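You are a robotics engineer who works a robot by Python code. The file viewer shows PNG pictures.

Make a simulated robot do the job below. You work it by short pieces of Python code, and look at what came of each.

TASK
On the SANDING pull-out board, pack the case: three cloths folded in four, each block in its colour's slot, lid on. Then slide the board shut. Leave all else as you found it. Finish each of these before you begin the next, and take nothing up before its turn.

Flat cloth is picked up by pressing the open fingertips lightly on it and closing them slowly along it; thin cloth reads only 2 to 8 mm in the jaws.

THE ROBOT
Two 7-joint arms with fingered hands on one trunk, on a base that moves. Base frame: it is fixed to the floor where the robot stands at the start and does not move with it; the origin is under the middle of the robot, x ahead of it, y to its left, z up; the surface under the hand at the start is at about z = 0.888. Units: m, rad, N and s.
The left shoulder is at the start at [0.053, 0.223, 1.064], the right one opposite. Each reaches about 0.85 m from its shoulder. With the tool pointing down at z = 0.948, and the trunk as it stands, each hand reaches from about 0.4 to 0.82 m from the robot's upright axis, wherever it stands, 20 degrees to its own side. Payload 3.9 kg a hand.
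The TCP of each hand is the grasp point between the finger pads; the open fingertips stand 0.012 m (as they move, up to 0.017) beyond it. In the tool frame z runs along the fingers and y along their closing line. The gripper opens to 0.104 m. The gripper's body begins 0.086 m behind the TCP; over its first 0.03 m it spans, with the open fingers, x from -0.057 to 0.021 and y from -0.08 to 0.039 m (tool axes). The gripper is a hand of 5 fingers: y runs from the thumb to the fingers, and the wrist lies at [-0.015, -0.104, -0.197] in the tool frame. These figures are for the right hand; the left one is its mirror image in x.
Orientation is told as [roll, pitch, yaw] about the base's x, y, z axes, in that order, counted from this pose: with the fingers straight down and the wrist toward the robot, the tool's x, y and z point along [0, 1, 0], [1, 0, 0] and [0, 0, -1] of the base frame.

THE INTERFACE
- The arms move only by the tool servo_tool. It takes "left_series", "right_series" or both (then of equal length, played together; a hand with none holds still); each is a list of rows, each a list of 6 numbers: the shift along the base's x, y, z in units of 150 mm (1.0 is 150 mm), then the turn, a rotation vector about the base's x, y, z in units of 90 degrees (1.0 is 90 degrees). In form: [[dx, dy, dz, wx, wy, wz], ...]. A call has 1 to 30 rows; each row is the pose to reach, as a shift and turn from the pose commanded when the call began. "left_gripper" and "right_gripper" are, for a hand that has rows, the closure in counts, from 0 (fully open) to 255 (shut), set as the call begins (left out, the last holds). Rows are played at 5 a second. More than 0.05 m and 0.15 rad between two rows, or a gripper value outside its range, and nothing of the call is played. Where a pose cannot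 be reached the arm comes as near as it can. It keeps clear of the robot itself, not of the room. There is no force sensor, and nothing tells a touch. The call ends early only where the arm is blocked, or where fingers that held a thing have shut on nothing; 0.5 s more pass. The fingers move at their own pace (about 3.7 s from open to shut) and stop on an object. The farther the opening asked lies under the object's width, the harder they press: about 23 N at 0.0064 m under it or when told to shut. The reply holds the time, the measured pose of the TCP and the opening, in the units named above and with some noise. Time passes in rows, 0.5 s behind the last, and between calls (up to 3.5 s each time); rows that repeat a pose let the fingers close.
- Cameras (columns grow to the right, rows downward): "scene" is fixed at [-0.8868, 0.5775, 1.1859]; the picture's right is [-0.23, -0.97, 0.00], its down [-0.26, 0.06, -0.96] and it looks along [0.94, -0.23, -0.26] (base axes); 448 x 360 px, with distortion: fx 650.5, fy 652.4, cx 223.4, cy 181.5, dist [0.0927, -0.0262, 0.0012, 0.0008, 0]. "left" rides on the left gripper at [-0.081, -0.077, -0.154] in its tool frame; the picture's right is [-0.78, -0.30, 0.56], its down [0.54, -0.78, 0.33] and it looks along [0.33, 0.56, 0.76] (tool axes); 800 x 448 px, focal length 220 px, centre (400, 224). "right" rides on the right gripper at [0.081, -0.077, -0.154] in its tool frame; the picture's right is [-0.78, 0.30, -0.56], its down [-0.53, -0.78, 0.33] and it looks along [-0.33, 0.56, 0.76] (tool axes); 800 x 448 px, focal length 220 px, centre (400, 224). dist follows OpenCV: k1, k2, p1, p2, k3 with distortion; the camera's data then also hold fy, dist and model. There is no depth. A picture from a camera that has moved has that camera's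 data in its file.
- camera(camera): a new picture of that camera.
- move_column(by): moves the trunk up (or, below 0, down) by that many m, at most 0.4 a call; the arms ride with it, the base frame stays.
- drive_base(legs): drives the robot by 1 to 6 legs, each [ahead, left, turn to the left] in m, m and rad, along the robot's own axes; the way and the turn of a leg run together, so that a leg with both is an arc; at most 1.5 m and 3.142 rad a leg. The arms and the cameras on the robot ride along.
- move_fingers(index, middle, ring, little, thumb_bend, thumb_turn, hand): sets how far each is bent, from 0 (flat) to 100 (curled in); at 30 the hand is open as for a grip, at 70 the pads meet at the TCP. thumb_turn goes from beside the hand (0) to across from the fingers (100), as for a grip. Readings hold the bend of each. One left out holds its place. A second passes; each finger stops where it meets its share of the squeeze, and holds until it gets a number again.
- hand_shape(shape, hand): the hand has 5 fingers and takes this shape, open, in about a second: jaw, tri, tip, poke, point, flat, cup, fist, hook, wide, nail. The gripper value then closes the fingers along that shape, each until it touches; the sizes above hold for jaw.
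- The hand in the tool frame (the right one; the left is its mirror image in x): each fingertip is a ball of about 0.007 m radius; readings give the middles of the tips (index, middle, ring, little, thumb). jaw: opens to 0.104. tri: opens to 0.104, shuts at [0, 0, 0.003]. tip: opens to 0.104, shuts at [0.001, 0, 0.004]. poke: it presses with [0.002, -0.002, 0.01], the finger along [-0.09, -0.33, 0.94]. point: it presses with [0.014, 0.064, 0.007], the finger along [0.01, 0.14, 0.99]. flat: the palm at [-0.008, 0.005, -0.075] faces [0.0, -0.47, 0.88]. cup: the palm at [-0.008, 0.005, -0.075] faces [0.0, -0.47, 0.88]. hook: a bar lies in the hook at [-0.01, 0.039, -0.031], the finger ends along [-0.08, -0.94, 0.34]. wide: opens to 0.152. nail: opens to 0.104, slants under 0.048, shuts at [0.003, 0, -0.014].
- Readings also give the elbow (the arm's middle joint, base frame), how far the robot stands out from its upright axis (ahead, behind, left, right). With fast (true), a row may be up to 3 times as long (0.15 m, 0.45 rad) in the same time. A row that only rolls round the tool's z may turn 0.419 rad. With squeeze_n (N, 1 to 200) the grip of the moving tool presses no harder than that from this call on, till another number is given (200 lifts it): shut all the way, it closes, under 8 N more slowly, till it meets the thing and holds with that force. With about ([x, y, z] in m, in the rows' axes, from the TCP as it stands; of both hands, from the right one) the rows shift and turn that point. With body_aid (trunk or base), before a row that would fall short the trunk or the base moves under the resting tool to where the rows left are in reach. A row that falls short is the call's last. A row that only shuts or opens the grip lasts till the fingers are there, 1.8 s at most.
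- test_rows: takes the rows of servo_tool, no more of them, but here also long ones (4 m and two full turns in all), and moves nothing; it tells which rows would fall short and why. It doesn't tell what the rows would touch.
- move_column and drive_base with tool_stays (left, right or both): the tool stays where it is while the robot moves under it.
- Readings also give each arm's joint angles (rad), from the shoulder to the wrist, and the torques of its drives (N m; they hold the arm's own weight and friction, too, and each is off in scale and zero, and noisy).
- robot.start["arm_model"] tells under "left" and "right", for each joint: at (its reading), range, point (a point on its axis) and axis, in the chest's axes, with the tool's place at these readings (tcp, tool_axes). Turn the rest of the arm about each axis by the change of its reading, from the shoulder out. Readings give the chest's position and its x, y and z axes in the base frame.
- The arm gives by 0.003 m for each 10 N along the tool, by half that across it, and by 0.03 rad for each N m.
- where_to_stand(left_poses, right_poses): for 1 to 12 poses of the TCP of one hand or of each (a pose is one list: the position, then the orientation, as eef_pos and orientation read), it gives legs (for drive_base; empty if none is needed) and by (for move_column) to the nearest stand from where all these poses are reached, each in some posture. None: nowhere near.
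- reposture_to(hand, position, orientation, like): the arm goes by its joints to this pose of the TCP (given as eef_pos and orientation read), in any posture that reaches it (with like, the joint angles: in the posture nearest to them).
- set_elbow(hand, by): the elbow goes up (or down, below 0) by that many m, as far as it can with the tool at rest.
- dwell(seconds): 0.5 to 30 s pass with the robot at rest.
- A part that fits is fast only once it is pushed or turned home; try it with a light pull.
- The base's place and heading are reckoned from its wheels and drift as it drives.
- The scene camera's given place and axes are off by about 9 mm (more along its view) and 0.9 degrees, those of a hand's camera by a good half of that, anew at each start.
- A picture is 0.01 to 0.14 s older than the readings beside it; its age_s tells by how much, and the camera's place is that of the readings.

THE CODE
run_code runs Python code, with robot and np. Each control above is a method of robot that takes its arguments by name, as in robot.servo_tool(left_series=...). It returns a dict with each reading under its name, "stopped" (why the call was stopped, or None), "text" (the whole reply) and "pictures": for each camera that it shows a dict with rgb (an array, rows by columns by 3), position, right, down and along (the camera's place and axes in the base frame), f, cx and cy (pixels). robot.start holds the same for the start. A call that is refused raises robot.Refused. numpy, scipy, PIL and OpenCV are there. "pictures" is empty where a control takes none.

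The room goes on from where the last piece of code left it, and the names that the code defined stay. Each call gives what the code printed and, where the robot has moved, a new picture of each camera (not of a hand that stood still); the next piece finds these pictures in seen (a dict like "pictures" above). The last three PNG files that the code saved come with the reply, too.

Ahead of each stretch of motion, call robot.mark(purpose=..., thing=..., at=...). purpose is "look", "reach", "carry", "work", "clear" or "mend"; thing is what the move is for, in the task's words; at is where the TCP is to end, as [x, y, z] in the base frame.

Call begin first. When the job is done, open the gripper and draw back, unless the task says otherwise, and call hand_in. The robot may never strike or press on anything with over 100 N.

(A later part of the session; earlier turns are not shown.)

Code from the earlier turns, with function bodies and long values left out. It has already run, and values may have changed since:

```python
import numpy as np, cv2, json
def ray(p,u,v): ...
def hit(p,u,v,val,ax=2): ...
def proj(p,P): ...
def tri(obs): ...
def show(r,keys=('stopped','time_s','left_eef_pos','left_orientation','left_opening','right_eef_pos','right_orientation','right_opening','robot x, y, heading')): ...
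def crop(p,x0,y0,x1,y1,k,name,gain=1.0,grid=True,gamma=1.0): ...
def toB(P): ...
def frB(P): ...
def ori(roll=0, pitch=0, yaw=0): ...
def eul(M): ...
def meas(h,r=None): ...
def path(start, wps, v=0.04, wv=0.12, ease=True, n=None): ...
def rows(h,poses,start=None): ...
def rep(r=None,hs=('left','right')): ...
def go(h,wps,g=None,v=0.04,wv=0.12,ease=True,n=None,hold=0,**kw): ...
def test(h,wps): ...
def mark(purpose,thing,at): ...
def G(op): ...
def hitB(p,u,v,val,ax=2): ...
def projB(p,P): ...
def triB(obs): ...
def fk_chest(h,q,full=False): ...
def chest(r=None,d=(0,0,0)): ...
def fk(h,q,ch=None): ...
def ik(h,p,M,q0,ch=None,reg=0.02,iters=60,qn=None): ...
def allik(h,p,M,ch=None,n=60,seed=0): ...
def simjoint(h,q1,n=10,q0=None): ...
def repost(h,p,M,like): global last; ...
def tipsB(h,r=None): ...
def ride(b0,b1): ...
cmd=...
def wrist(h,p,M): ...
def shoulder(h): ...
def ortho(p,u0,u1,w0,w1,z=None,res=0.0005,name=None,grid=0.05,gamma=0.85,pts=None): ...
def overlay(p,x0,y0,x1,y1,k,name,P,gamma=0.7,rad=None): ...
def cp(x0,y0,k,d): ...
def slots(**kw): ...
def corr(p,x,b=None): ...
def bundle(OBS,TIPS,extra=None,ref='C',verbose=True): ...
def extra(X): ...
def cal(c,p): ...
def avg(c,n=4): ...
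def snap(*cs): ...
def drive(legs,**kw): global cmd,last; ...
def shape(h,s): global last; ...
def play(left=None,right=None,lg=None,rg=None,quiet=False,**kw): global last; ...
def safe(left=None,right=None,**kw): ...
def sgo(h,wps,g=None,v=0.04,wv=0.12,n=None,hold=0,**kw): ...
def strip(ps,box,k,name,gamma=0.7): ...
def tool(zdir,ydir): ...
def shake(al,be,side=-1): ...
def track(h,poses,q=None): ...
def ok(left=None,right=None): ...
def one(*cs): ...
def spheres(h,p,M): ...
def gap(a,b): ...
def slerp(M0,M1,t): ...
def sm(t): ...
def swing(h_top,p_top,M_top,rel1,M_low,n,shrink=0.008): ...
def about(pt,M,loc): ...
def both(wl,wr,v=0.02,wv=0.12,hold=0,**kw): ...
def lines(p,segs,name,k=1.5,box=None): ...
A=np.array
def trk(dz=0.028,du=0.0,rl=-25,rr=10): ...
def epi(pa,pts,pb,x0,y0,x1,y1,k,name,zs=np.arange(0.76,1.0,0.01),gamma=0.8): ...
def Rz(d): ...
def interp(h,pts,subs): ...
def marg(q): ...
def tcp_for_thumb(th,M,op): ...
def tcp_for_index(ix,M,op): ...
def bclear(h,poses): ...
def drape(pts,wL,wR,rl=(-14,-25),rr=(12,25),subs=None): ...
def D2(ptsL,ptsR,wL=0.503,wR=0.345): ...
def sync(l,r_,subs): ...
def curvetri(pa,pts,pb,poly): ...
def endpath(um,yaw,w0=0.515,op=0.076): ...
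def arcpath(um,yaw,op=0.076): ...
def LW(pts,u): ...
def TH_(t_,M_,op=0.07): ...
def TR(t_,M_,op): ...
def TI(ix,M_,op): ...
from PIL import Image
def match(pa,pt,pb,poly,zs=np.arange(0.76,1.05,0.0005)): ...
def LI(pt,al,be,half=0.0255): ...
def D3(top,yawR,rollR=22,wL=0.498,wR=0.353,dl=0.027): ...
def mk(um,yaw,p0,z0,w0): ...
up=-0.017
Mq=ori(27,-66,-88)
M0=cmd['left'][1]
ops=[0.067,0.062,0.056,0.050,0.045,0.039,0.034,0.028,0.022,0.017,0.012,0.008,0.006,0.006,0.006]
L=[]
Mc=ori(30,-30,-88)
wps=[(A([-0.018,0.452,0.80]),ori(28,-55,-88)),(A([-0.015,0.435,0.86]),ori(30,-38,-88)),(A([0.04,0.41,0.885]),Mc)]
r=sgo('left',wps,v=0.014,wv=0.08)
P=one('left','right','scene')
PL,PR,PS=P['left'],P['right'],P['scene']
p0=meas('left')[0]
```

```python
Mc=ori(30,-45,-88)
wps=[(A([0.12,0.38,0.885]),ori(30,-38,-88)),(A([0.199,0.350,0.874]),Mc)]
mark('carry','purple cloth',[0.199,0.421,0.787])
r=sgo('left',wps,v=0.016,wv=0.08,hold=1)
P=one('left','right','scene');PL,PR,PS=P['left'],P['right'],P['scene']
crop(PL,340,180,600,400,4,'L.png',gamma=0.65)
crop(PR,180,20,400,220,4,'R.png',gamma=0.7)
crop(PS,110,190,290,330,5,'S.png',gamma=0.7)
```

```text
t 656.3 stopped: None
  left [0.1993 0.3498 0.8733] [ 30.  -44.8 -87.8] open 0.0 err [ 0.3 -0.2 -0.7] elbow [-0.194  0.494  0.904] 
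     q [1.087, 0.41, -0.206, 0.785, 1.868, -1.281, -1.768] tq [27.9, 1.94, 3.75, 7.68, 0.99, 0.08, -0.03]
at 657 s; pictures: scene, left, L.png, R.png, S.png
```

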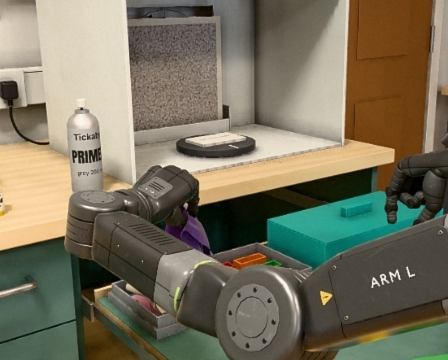

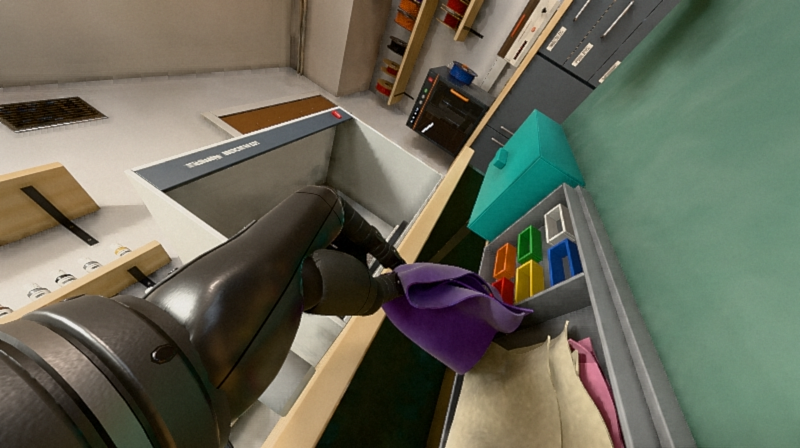

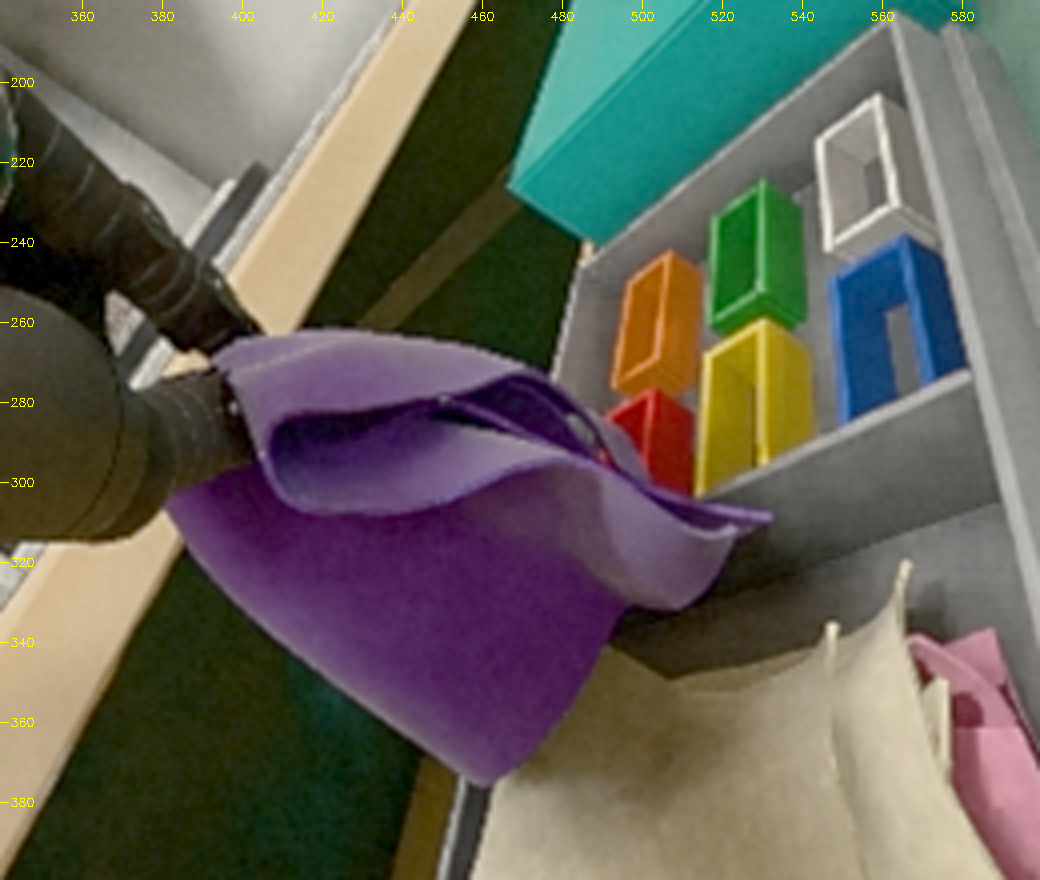

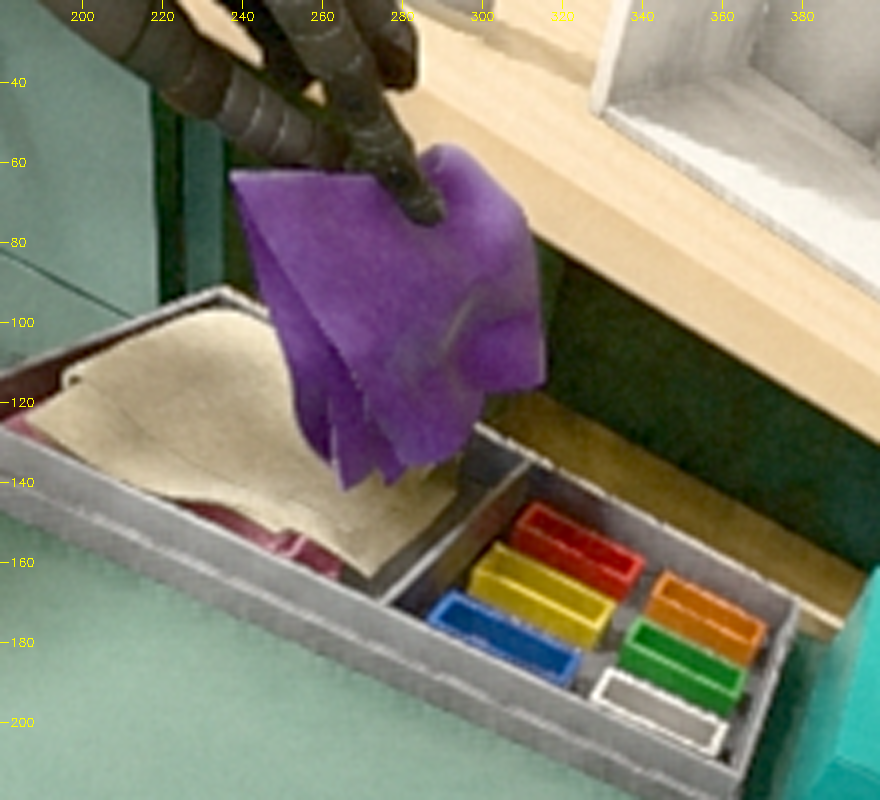

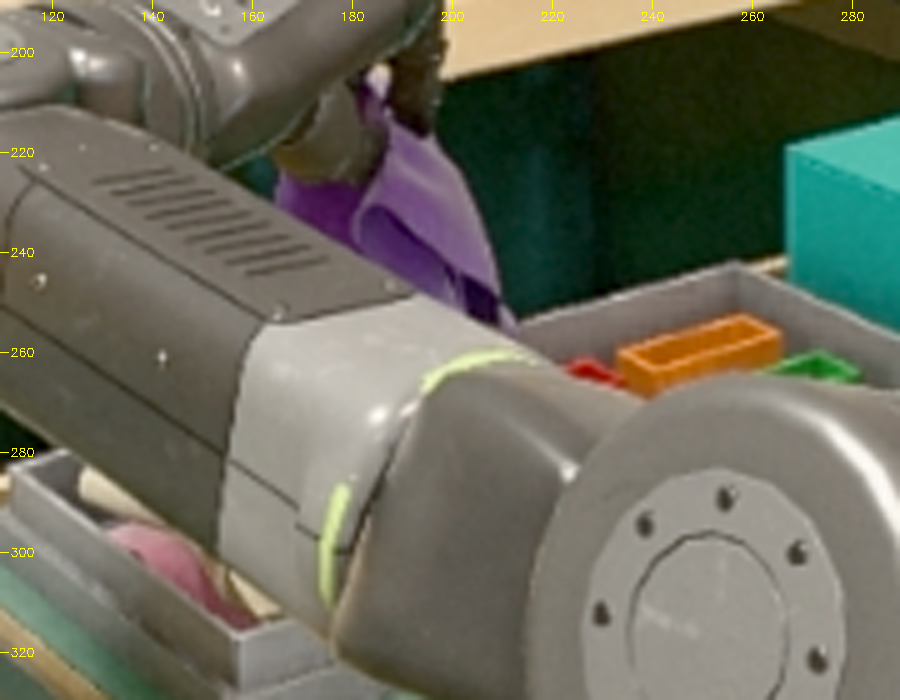

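```python
print('c2',triB([(PL,532,309),(PR,266,142)]),'crease near',triB([(PL,408,290),(PR,237,63)]))
for z in (0.775,0.785,0.795,0.805): print(z,np.round(hitB(PL,460,376,z,2),3),np.round(hitB(PL,382,303,z+0.08,2),3), np.round(hitB(PR,315,115,z+0.01,2),3))
print('beige',triB([(PL,566,321),(PR,272,163)]),triB([(PL,490,342),(PR,295,131)]))
```

```text
c2 (array([0.1589, 0.3375, 0.7809]), array([2.2, 0.9])) crease near (array([0.1634, 0.3813, 0.867 ]), array([2.2, 1.3]))
0.775 [0.244 0.371 0.775] [0.364 0.296 0.855] [0.307 0.32  0.785]
0.785 [0.226 0.379 0.785] [0.266 0.346 0.865] [0.287 0.314 0.795]
0.795 [0.208 0.386 0.795] [0.169 0.395 0.875] [0.268 0.309 0.805]
0.805 [0.191 0.394 0.805] [0.071 0.444 0.885] [0.248 0.304 0.815]
beige (array([0.1602, 0.3253, 0.7478]), array([0.9, 0.3])) (array([0.2392, 0.3293, 0.7631]), array([9. , 4.4]))
at 657 s; pictures: none, as the robot has not moved
```

```python
u_=0.198
pts=[(A([u_,w,z]),Mc) for w,z in [(0.319,0.873),(0.322,0.860),(0.350,0.851),(0.385,0.831),(0.408,0.809),(0.420,0.789)]]
L=interp('left',pts,[3,2,3,4,3,3])
print(ok(left=L)[:200])
mark('carry','purple cloth',L[-1][0])
r=safe(left=L)
P=one('left','right','scene');PL,PR,PS=P['left'],P['right'],P['scene']
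crop(PL,340,160,600,400,4,'L.png',gamma=0.65)
crop(PR,160,50,360,200,5,'R.png',gamma=0.7)
im=ortho(PR,0.09,0.31,0.26,0.50,z=0.77,res=0.0004,name='O.png')
```

```text
left hand would fall short: row 15, 16, 17, 18 (row 15: joint 4 at its end (1 is at the shoulder); short by 0.007 m and 0.0 rad; the last pose is in reach with the trunk moved by -0.1 m; with body_aid
Traceback (most recent call last):
  File "code325", line 6, in <module>
    r=safe(left=L)
  File "code36", line 30, in safe
    if 'short' in t['text']: raise RuntimeError(t['text'].split('fingertips')[0])
                             ^^^^^^^^^^^^^^^^^^^^^^^^^^^^^^^^^^^^^^^^^^^^^^^^^^^^
RuntimeError: left hand would fall short: row 15, 16, 17, 18 (row 15: joint 4 at its end (1 is at the shoulder); short by 0.007 m and 0.0 rad; the last pose is in reach with the trunk moved by -0.1 m; with body_aid the robot looks for a place from which the rows are in reach)
left
at 657 s; pictures: scene
```

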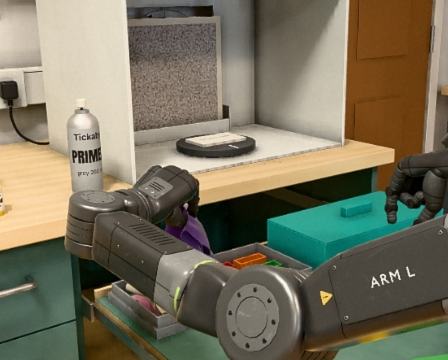

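```python
pts=[(A([u_,w,z]),ori(rl,p,-88)) for w,z,rl,p in [(0.319,0.873,30,-45),(0.322,0.860,30,-45),(0.350,0.851,30,-43),(0.385,0.831,31,-40),(0.408,0.809,32,-37),(0.420,0.789,33,-35)]]
L=interp('left',pts,[3,2,3,4,3,3])
ex=[(A([u_-0.003,0.44,0.793]),ori(33,-35,-88)),(A([u_-0.012,0.465,0.80]),ori(33,-35,-88))]
print(ok(left=L+ex)[:200])
mark('carry','purple cloth',L[-1][0])
r=safe(left=L)
P=one('left','right','scene');PL,PR,PS=P['left'],P['right'],P['scene']
crop(PL,340,160,600,400,4,'L.png',gamma=0.65)
crop(PR,160,50,360,200,5,'R.png',gamma=0.7)
im=ortho(PR,0.09,0.31,0.26,0.50,z=0.77,res=0.0004,name='O.png')
```

```text
OK
t 660.7 stopped: None
  left [0.1984 0.4197 0.7888] [ 33.2 -35.1 -88.1] open 0.0 err [ 0.4 -0.3 -0.2] elbow [-0.188  0.502  0.922] 
     q [1.15, 0.44, -0.201, 0.447, 1.791, -1.368, -2.112] tq [26.27, 3.08, 2.94, 7.81, 0.99, -0.02, 0.09]
at 661 s; pictures: scene, left, L.png, R.png, O.png
```

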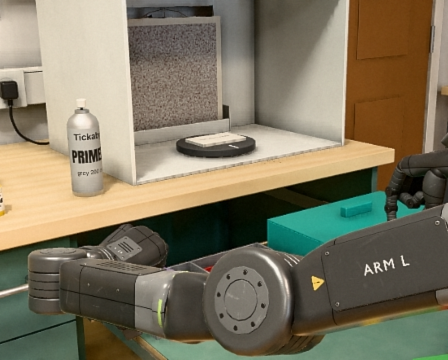

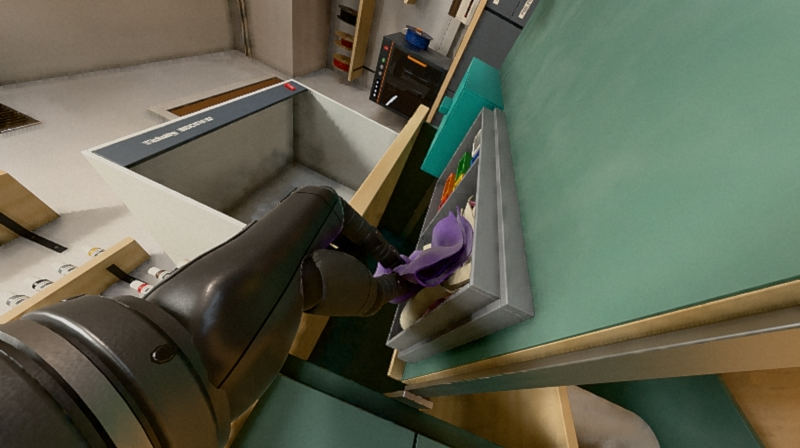

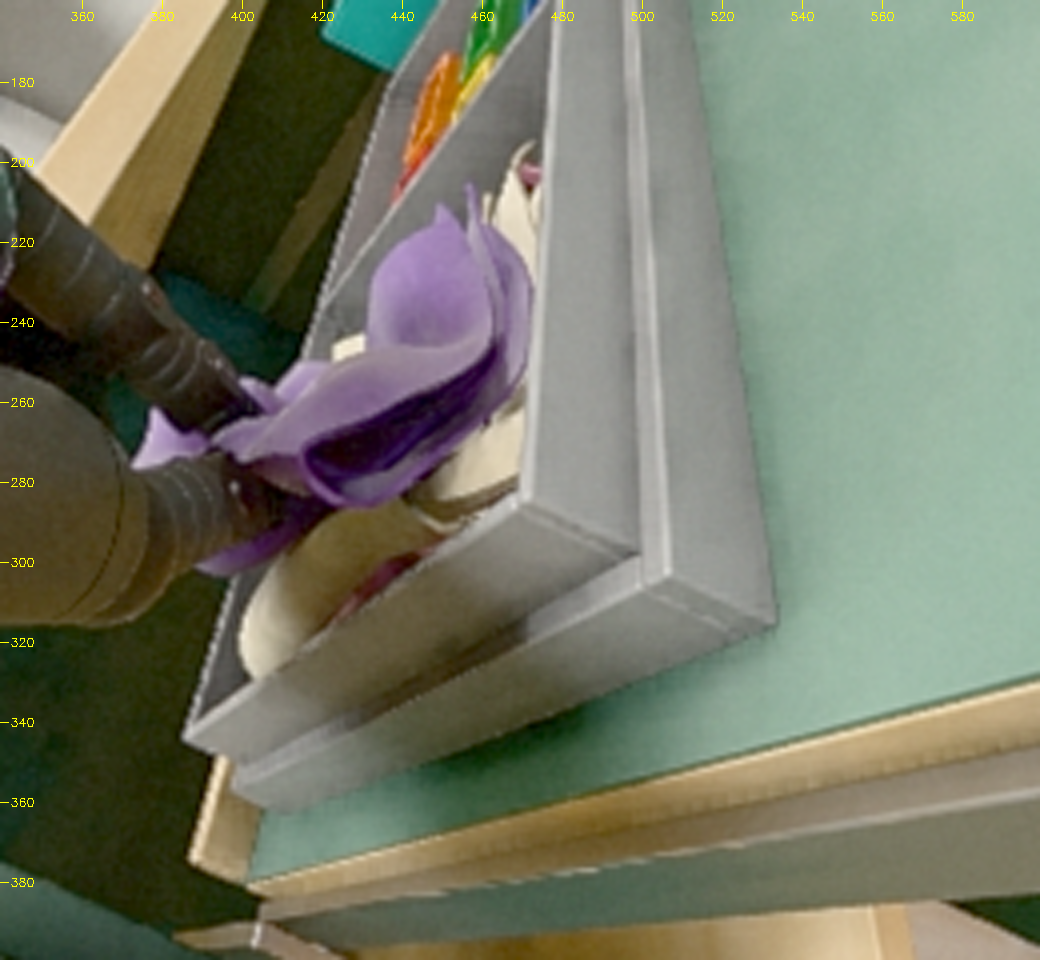

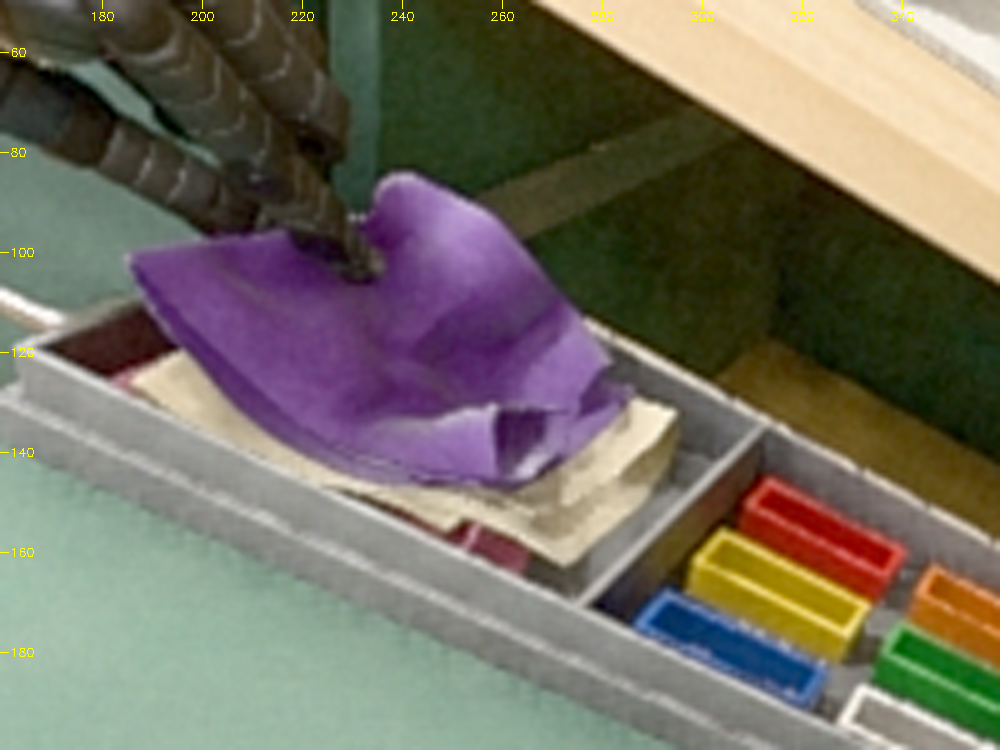

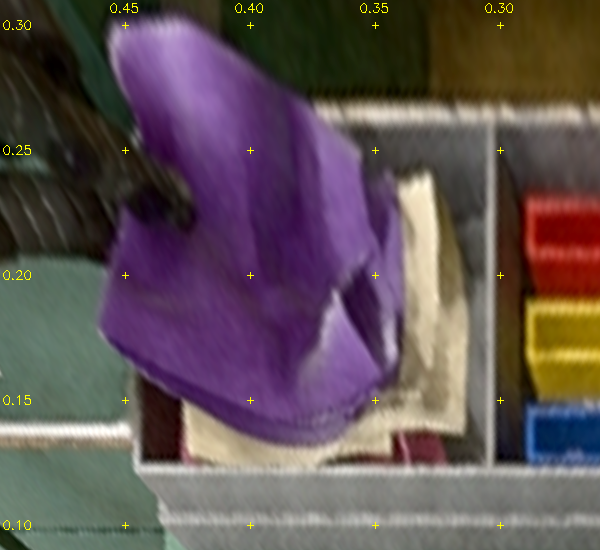

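```python
print('near crease',triB([(PL,415,274),(PR,186,102)]),'far crease',triB([(PL,373,276),(PR,238,85)]),triB([(PL,378,262),(PR,240,84)]))
print('tail',triB([(PL,457,206),(PR,266,144)]),triB([(PL,449,211),(PR,260,145)]))
print(tipsB('left')[[0,4]])
```

```text
near crease (array([0.1558, 0.4417, 0.7851]), array([0.4, 0.2])) far crease (array([0.2261, 0.4169, 0.8056]), array([1.3, 0.9])) (array([0.2174, 0.4083, 0.8102]), array([4.9, 3.5]))
tail (array([0.1698, 0.3423, 0.7642]), array([5.4, 3.3])) (array([0.1695, 0.3501, 0.7651]), array([1.1, 0.7]))
[[0.1989 0.414  0.7877]
 [0.2014 0.4263 0.7807]]
at 661 s; pictures: none, as the robot has not moved
```

```python
Me=ori(33,-35,-88)
mark('carry','purple cloth',[u_,0.411,0.787])
r=safe(left=interp('left',[(A([u_,0.411,0.787]),Me)],[2]))
mark('clear','purple cloth',[0.12,0.48,0.87])
L=interp('left',[(A([u_,0.407,0.790]),Me),(A([u_,0.407,0.791]),Me),(A([u_-0.002,0.432,0.793]),Me),(A([u_-0.01,0.462,0.80]),Me)],[2,1,4,3])
sv=dict(cmd);cmd['left']=L[-1]
L+=path(cmd['left'],[(A([0.16,0.485,0.85]),ori(25,-30,-75)),(A([0.09,0.46,0.90]),ori(10,-20,-45))],0.02,0.12);cmd.update(sv)
print(ok(left=L)[:200])
r=safe(left=L,lg=G(0.022))
P=one('left','right','scene');PL,PR,PS=P['left'],P['right'],P['scene']
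crop(PR,160,50,360,200,5,'R.png',gamma=0.7)
crop(PS,90,240,290,350,5,'S.png',gamma=0.7)
im=np.hstack([ortho(PL,0.09,0.31,0.26,0.50,z=0.765,res=0.0004),ortho(PR,0.09,0.31,0.26,0.50,z=0.765,res=0.0004)]);Image.fromarray(im).save('O.png')
```

```text
t 661.4 stopped: None
  left [0.1982 0.4108 0.7869] [ 33.1 -35.  -88.1] open 0.0 err [ 0.2 -0.2 -0.1] elbow [-0.191  0.5    0.915] 
     q [1.124, 0.433, -0.199, 0.496, 1.787, -1.347, -2.087] tq [26.98, 3.28, 3.58, 7.87, 1.05, 0.03, 0.07]
OK
t 665.7 stopped: None
  left [0.0902 0.4597 0.8999] [ 10.2 -20.1 -44.9] open 0.0246 err [ 0.2 -0.3 -0.1] elbow [-0.311  0.63   0.926] 
     q [0.831, 0.953, -0.332, 1.681, 1.396, -1.051, -0.508] tq [19.27, 6.14, 7.72, 3.69, 0.37, 0.62, -0.06]
at 666 s; pictures: scene, left, R.png, S.png, O.png
```

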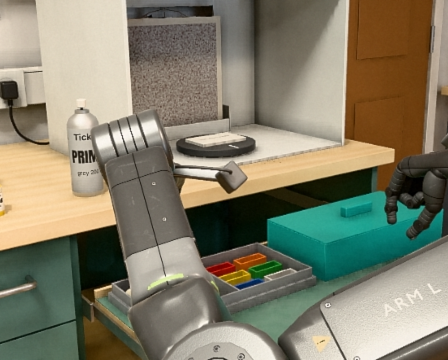

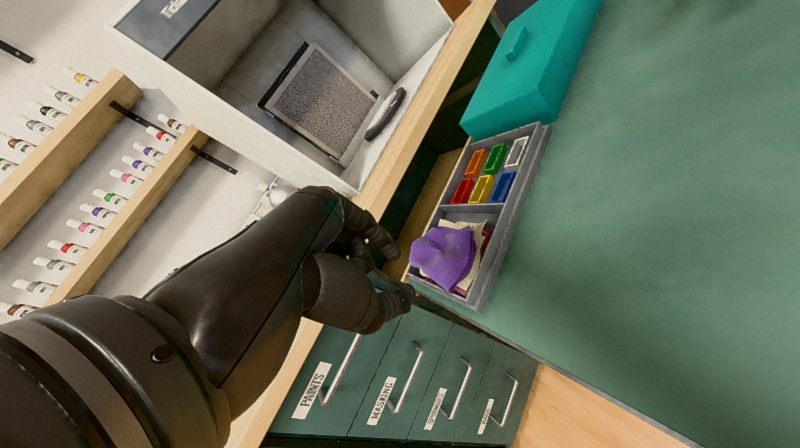

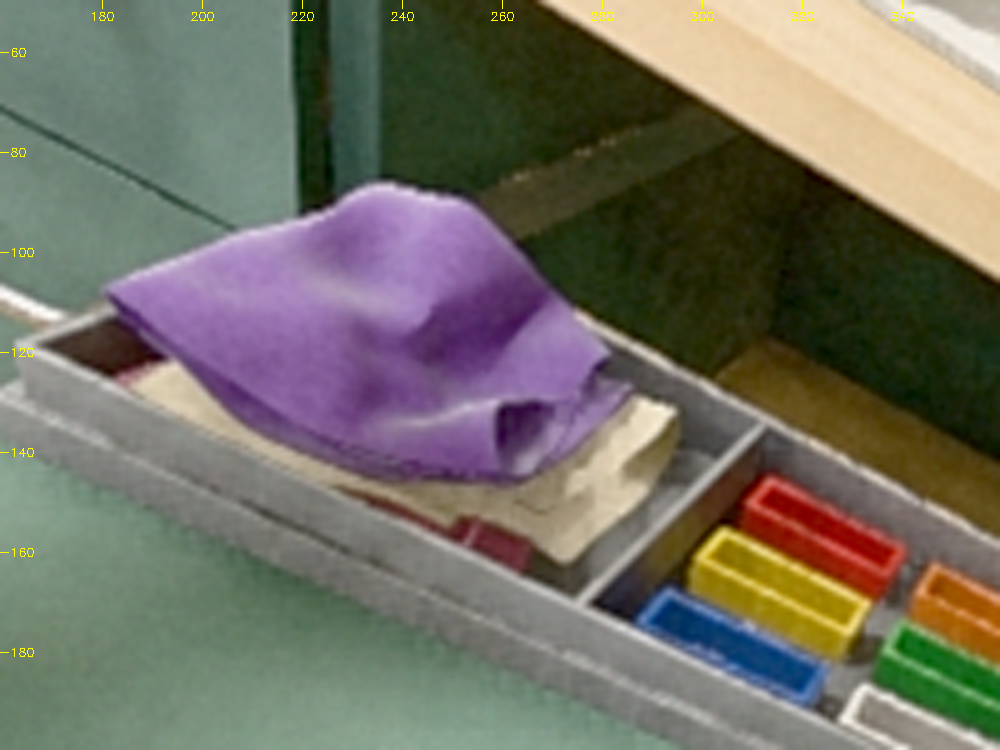

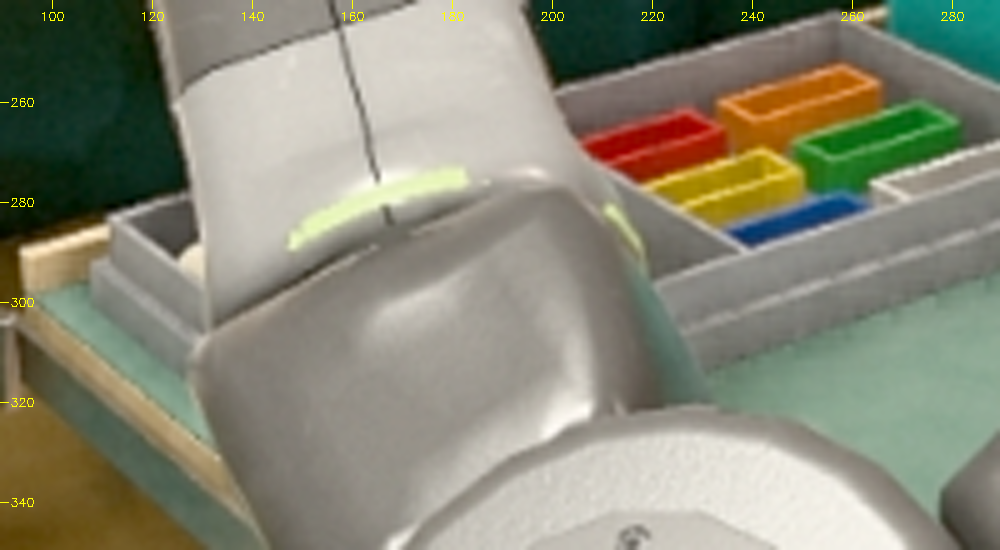

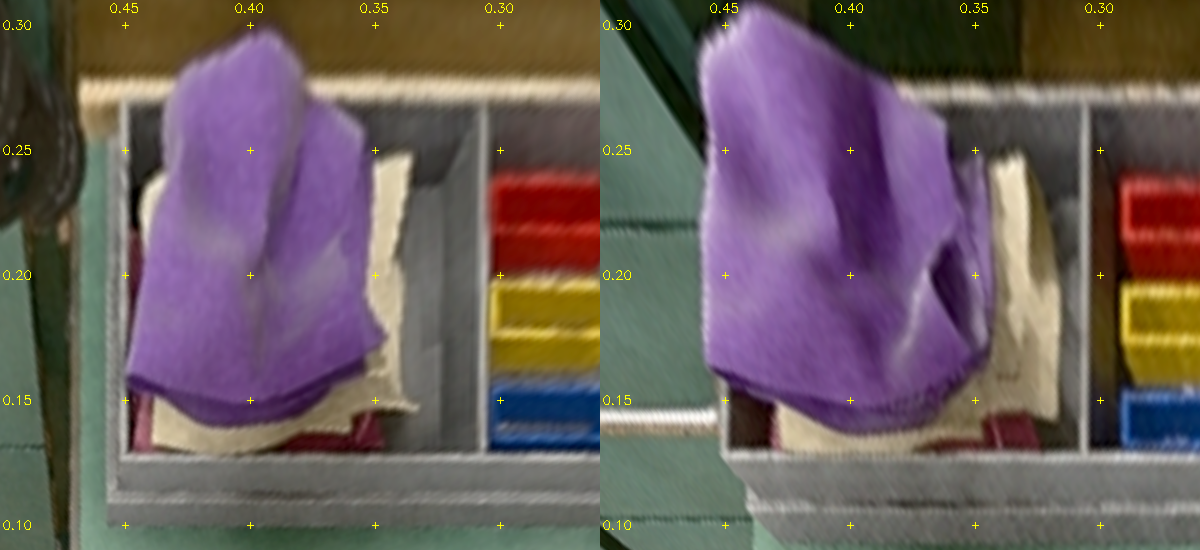

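```python
crop(PL,395,195,515,315,8,'L.png',gamma=0.7)
epi(PL,[(409,250),(412,265),(448,291),(432,227),(471,226)],PR,160,50,360,200,5,'R.png',zs=np.arange(0.75,0.83,0.01))
print(triB([(PL,448.5,291),(PR,181,108)]))
```

```text
(array([0.1548, 0.4496, 0.771 ]), array([0.6, 0.6]))
at 666 s; pictures: L.png, R.png
```

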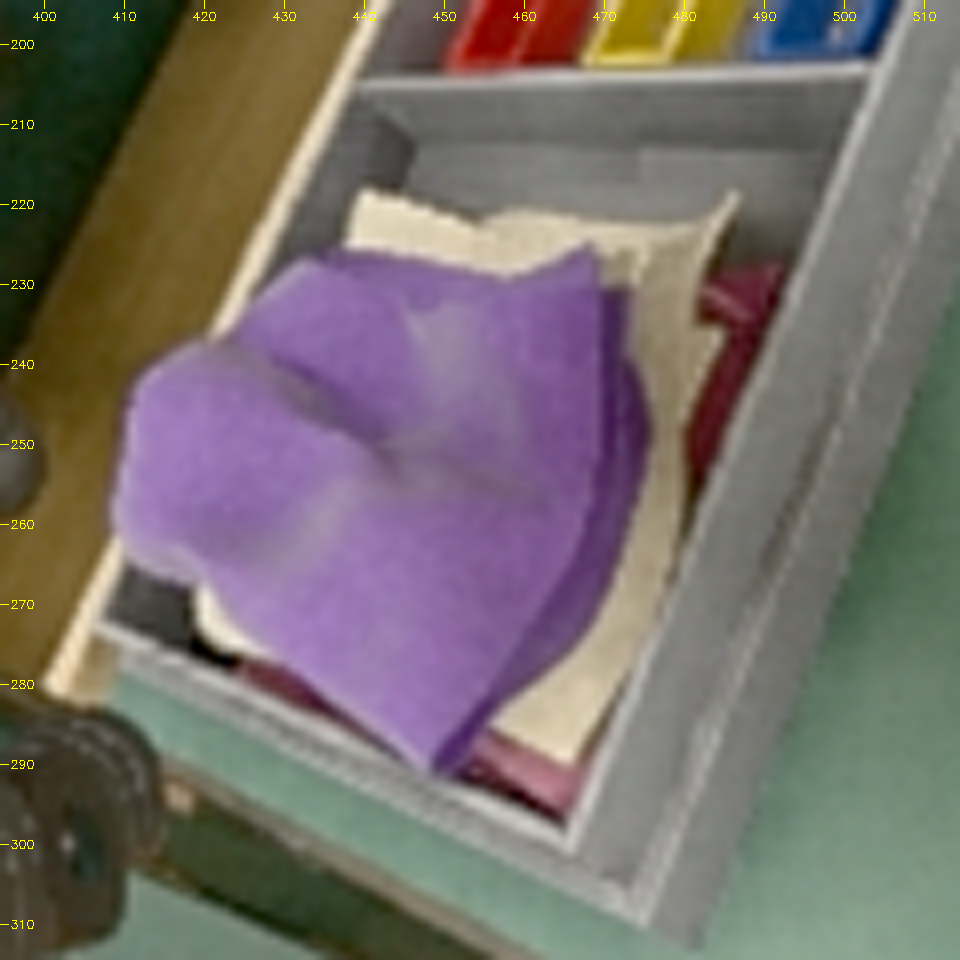

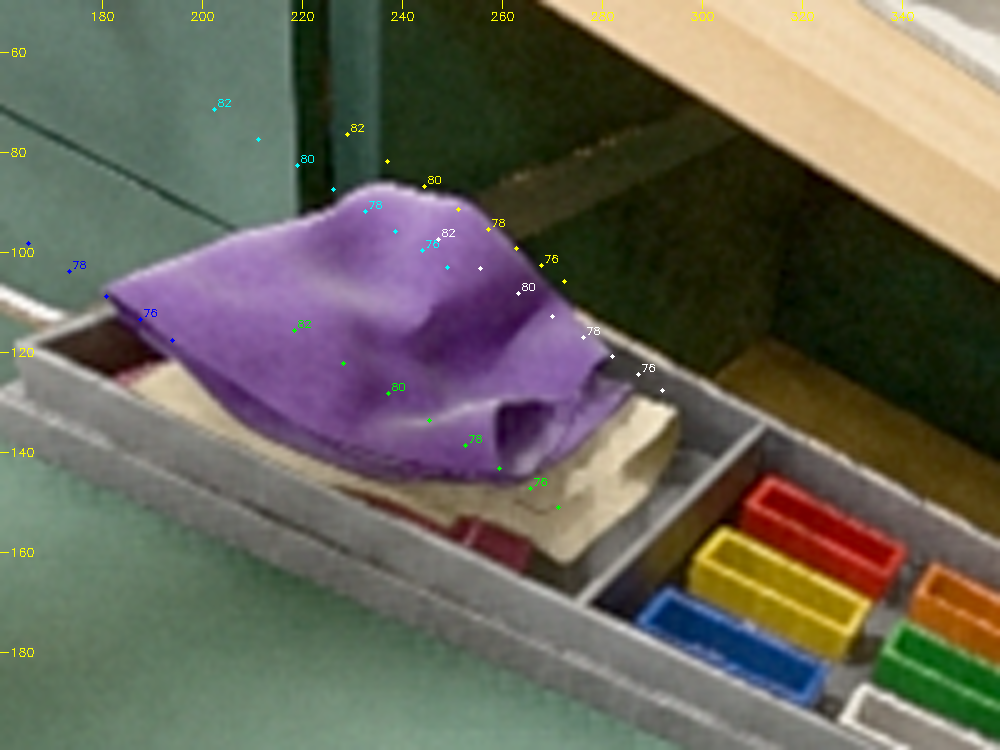

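```python
Mn=ori(25,-30,-85)
L=path(cmd['left'],[(A([0.15,0.482,0.83]),ori(22,-28,-75)),(A([0.168,0.470,0.786]),Mn)],0.02,0.13)
sv=dict(cmd);cmd['left']=L[-1]
L+=interp('left',[(A([0.168,0.452,0.783]),Mn),(A([0.168,0.422,0.782]),Mn),(A([0.168,0.422,0.782]),Mn)],[2,5,1]);cmd.update(sv)
print(len(L),ok(left=L)[:200])
mark('work','purple cloth (tuck its corner into the bay)',L[-1][0])
r=safe(left=L,lg=G(0.005))
P=one('left','right','scene');PL,PR,PS=P['left'],P['right'],P['scene']
crop(PL,350,180,540,370,5,'L.png',gamma=0.7)
crop(PR,160,50,360,200,5,'R.png',gamma=0.7)
print(tipsB('left')[[0,4]])
```

```text
17 OK
t 669.3 stopped: None
  left [0.1684 0.4211 0.7816] [ 25.4 -30.1 -85. ] open 0.003 err [ 0.4 -0.9 -0.4] elbow [-0.215  0.526  0.9  ] 
     q [1.035, 0.524, -0.293, 0.733, 1.78, -1.337, -1.862] tq [24.75, 4.52, 4.82, 7.36, 1.02, 0.05, 0.08]
[[0.1701 0.4105 0.7829]
 [0.1687 0.4284 0.775 ]]
at 669 s; pictures: scene, left, L.png, R.png
```

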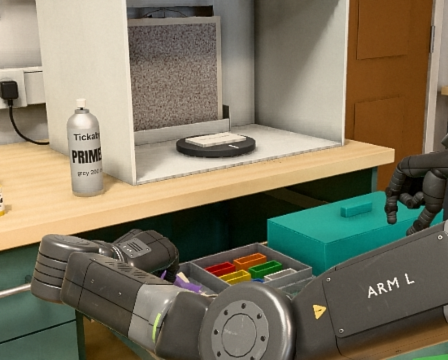

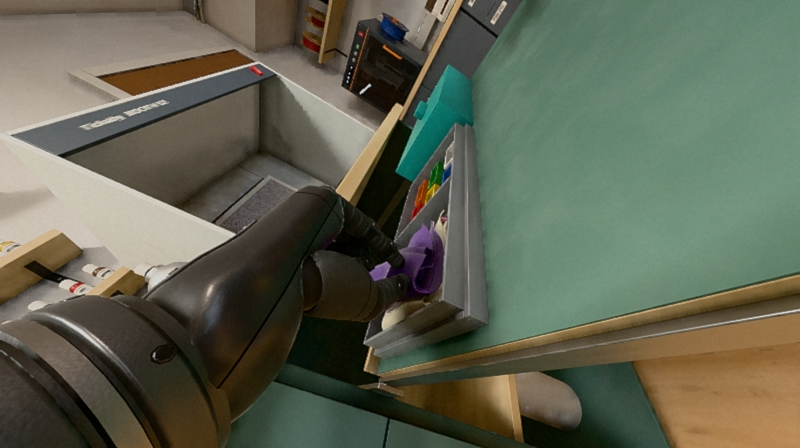

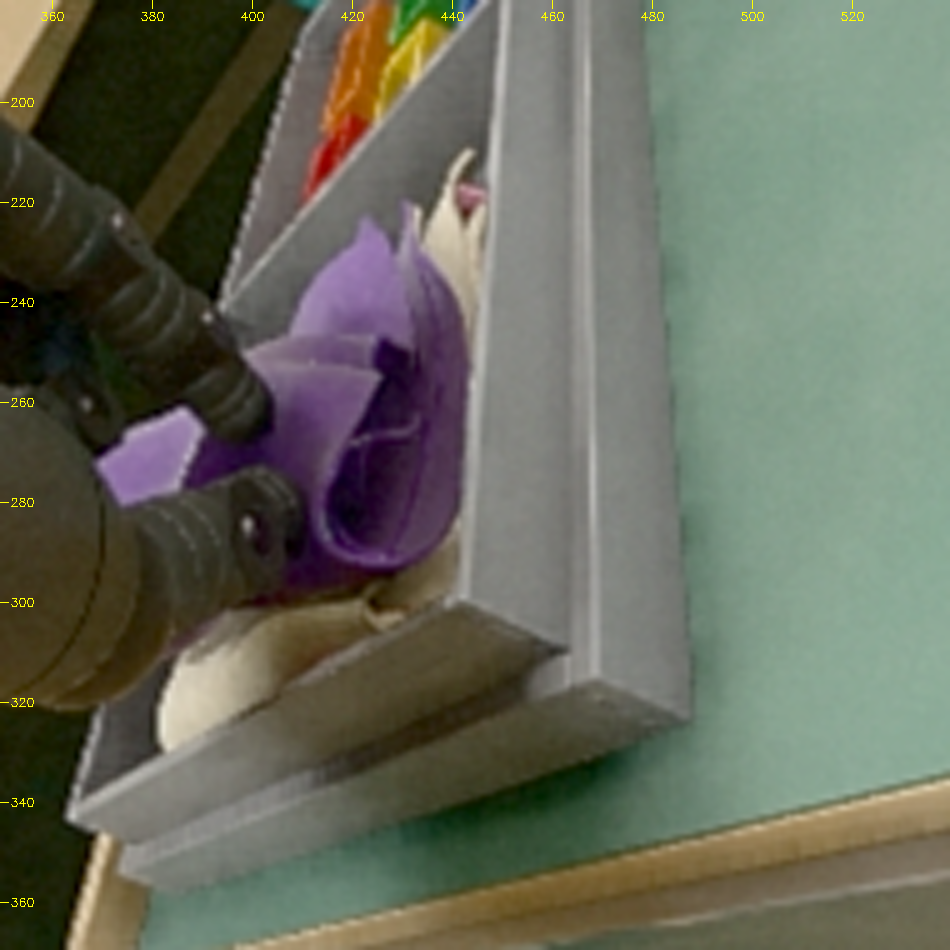

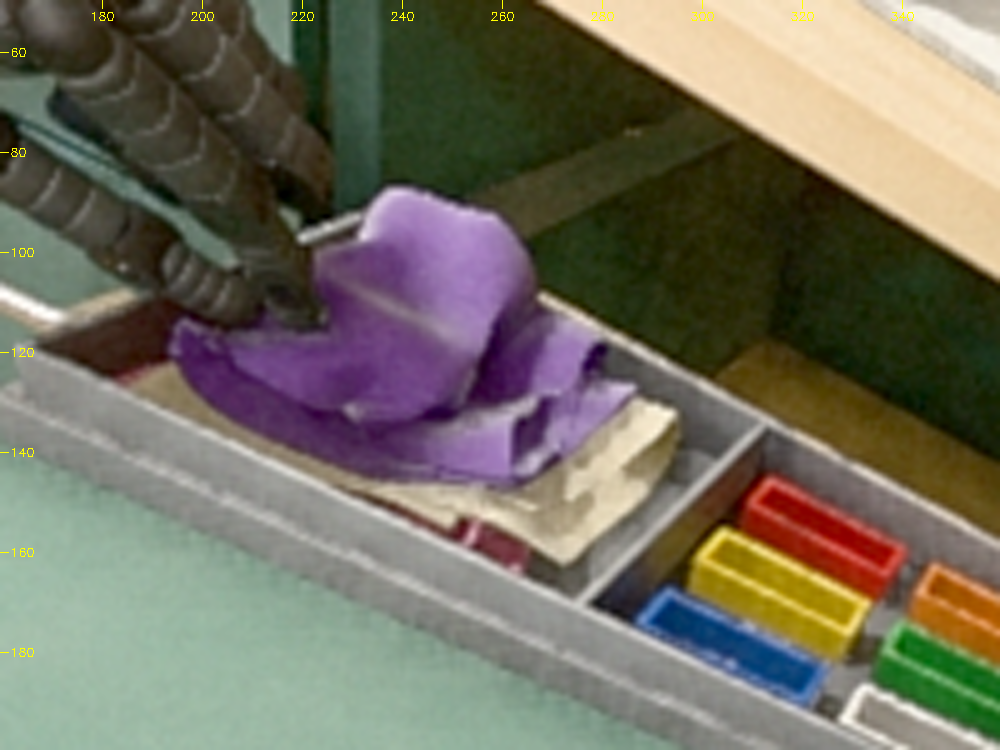

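```python
L=interp('left',[(A([0.168,0.452,0.783]),Mn),(A([0.172,0.470,0.795]),Mn),(A([0.185,0.478,0.812]),ori(30,-36,-86))],[4,2,3])
mark('mend','purple cloth',L[-1][0])
r=safe(left=L[:5])
r=safe(left=L[5:]+[L[-1]]*2,lg=G(0.04))
P=one('left','right','scene');PL,PR,PS=P['left'],P['right'],P['scene']
crop(PL,370,160,540,340,5,'L.png',gamma=0.7)
crop(PR,160,50,360,200,5,'R.png',gamma=0.7)
print(tipsB('left')[[0,4]])
```

```text
t 671.0 stopped: None
  left [0.1709 0.4608 0.7886] [ 25.4 -30.1 -85. ] open 0.003 err [ 0.9 -0.2 -0.4] elbow [-0.2    0.53   0.928] 
     q [1.145, 0.539, -0.286, 0.524, 1.775, -1.433, -1.97] tq [25.41, 4.09, 3.7, 7.37, 1.01, 0.04, 0.08]
t 672.4 stopped: None
  left [0.1844 0.4777 0.8122] [ 30.4 -36.1 -86.1] open 0.0362 err [-0.6 -0.3  0.2] elbow [-0.167  0.516  0.991] 
     q [1.395, 0.49, -0.326, 0.031, 1.854, -1.52, -2.255] tq [28.03, 1.95, 2.1, 7.27, 0.95, -0.2, 0.11]
[[0.1885 0.4541 0.8246]
 [0.1848 0.4987 0.7932]]
at 672 s; pictures: scene, left, L.png, R.png
```

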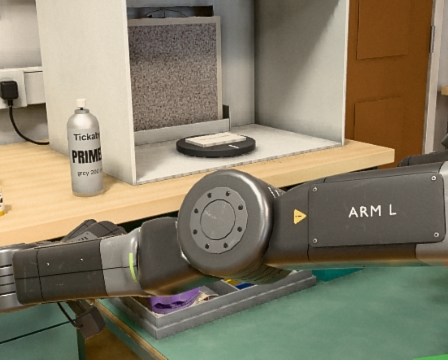

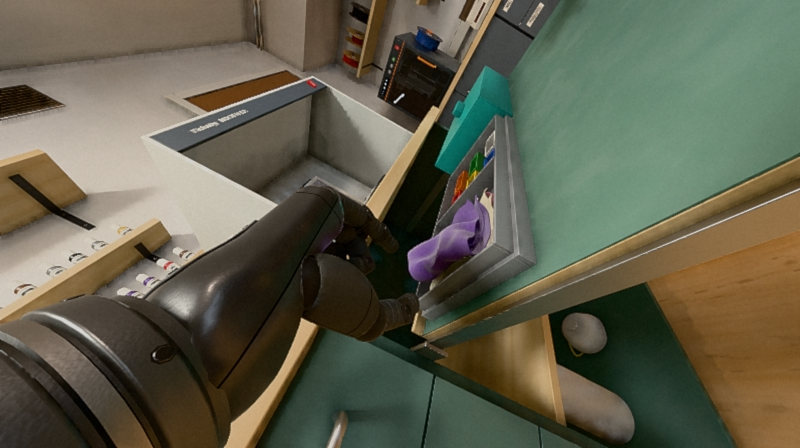

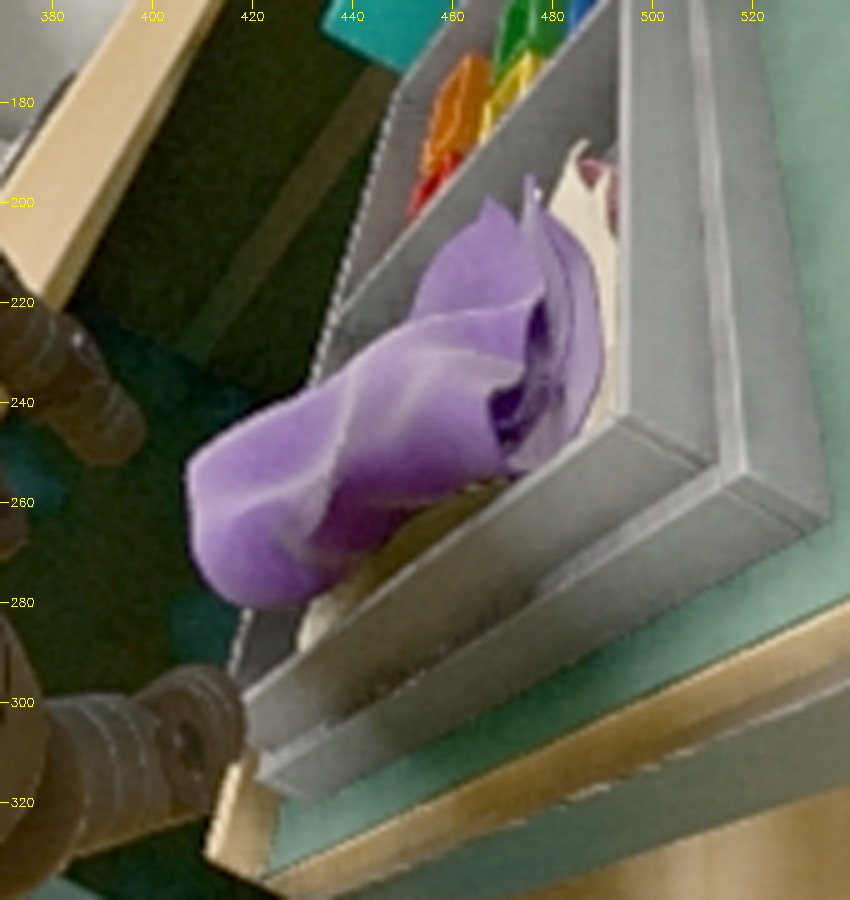

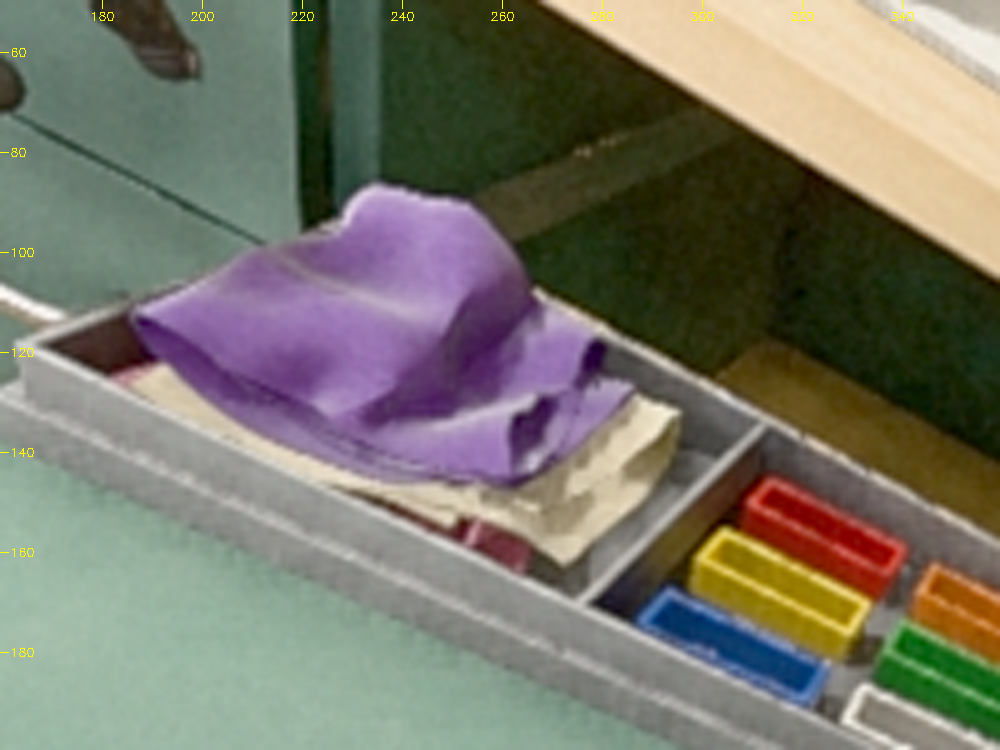

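```python
print('crease near',triB([(PL,471,254),(PR,186,113)]))
print('ruck',triB([(PL,478,219),(PR,226,133)]))
print('upper corner',triB([(PL,467,199),(PR,261,145)]),'lower',triB([(PL,475.5,194.5),(PR,263,146)]))
print('hump',triB([(PL,407,253),(PR,236,86)]),triB([(PL,407,253),(PR,252,90)]))
print('ridge',triB([(PL,452,224),(PR,254,117)]))
crop(PS,120,260,260,345,7,'S.png',gamma=0.7)
crop(PR,175,75,305,170,8,'R.png',gamma=0.7)
```

```text
crease near (array([0.1564, 0.4455, 0.7646]), array([1.5, 0.9]))
ruck (array([0.1584, 0.3945, 0.7607]), array([2.3, 1.5]))
upper corner (array([0.1702, 0.3494, 0.7655]), array([1.7, 1.2])) lower (array([0.1651, 0.3448, 0.7635]), array([2.5, 1.8]))
hump (array([0.2271, 0.4214, 0.8017]), array([0.2, 0.1])) (array([0.2453, 0.4075, 0.7984]), array([0.5, 0.4]))
ridge (array([0.1977, 0.3781, 0.7761]), array([6.7, 5.1]))
at 672 s; pictures: S.png, R.png
```

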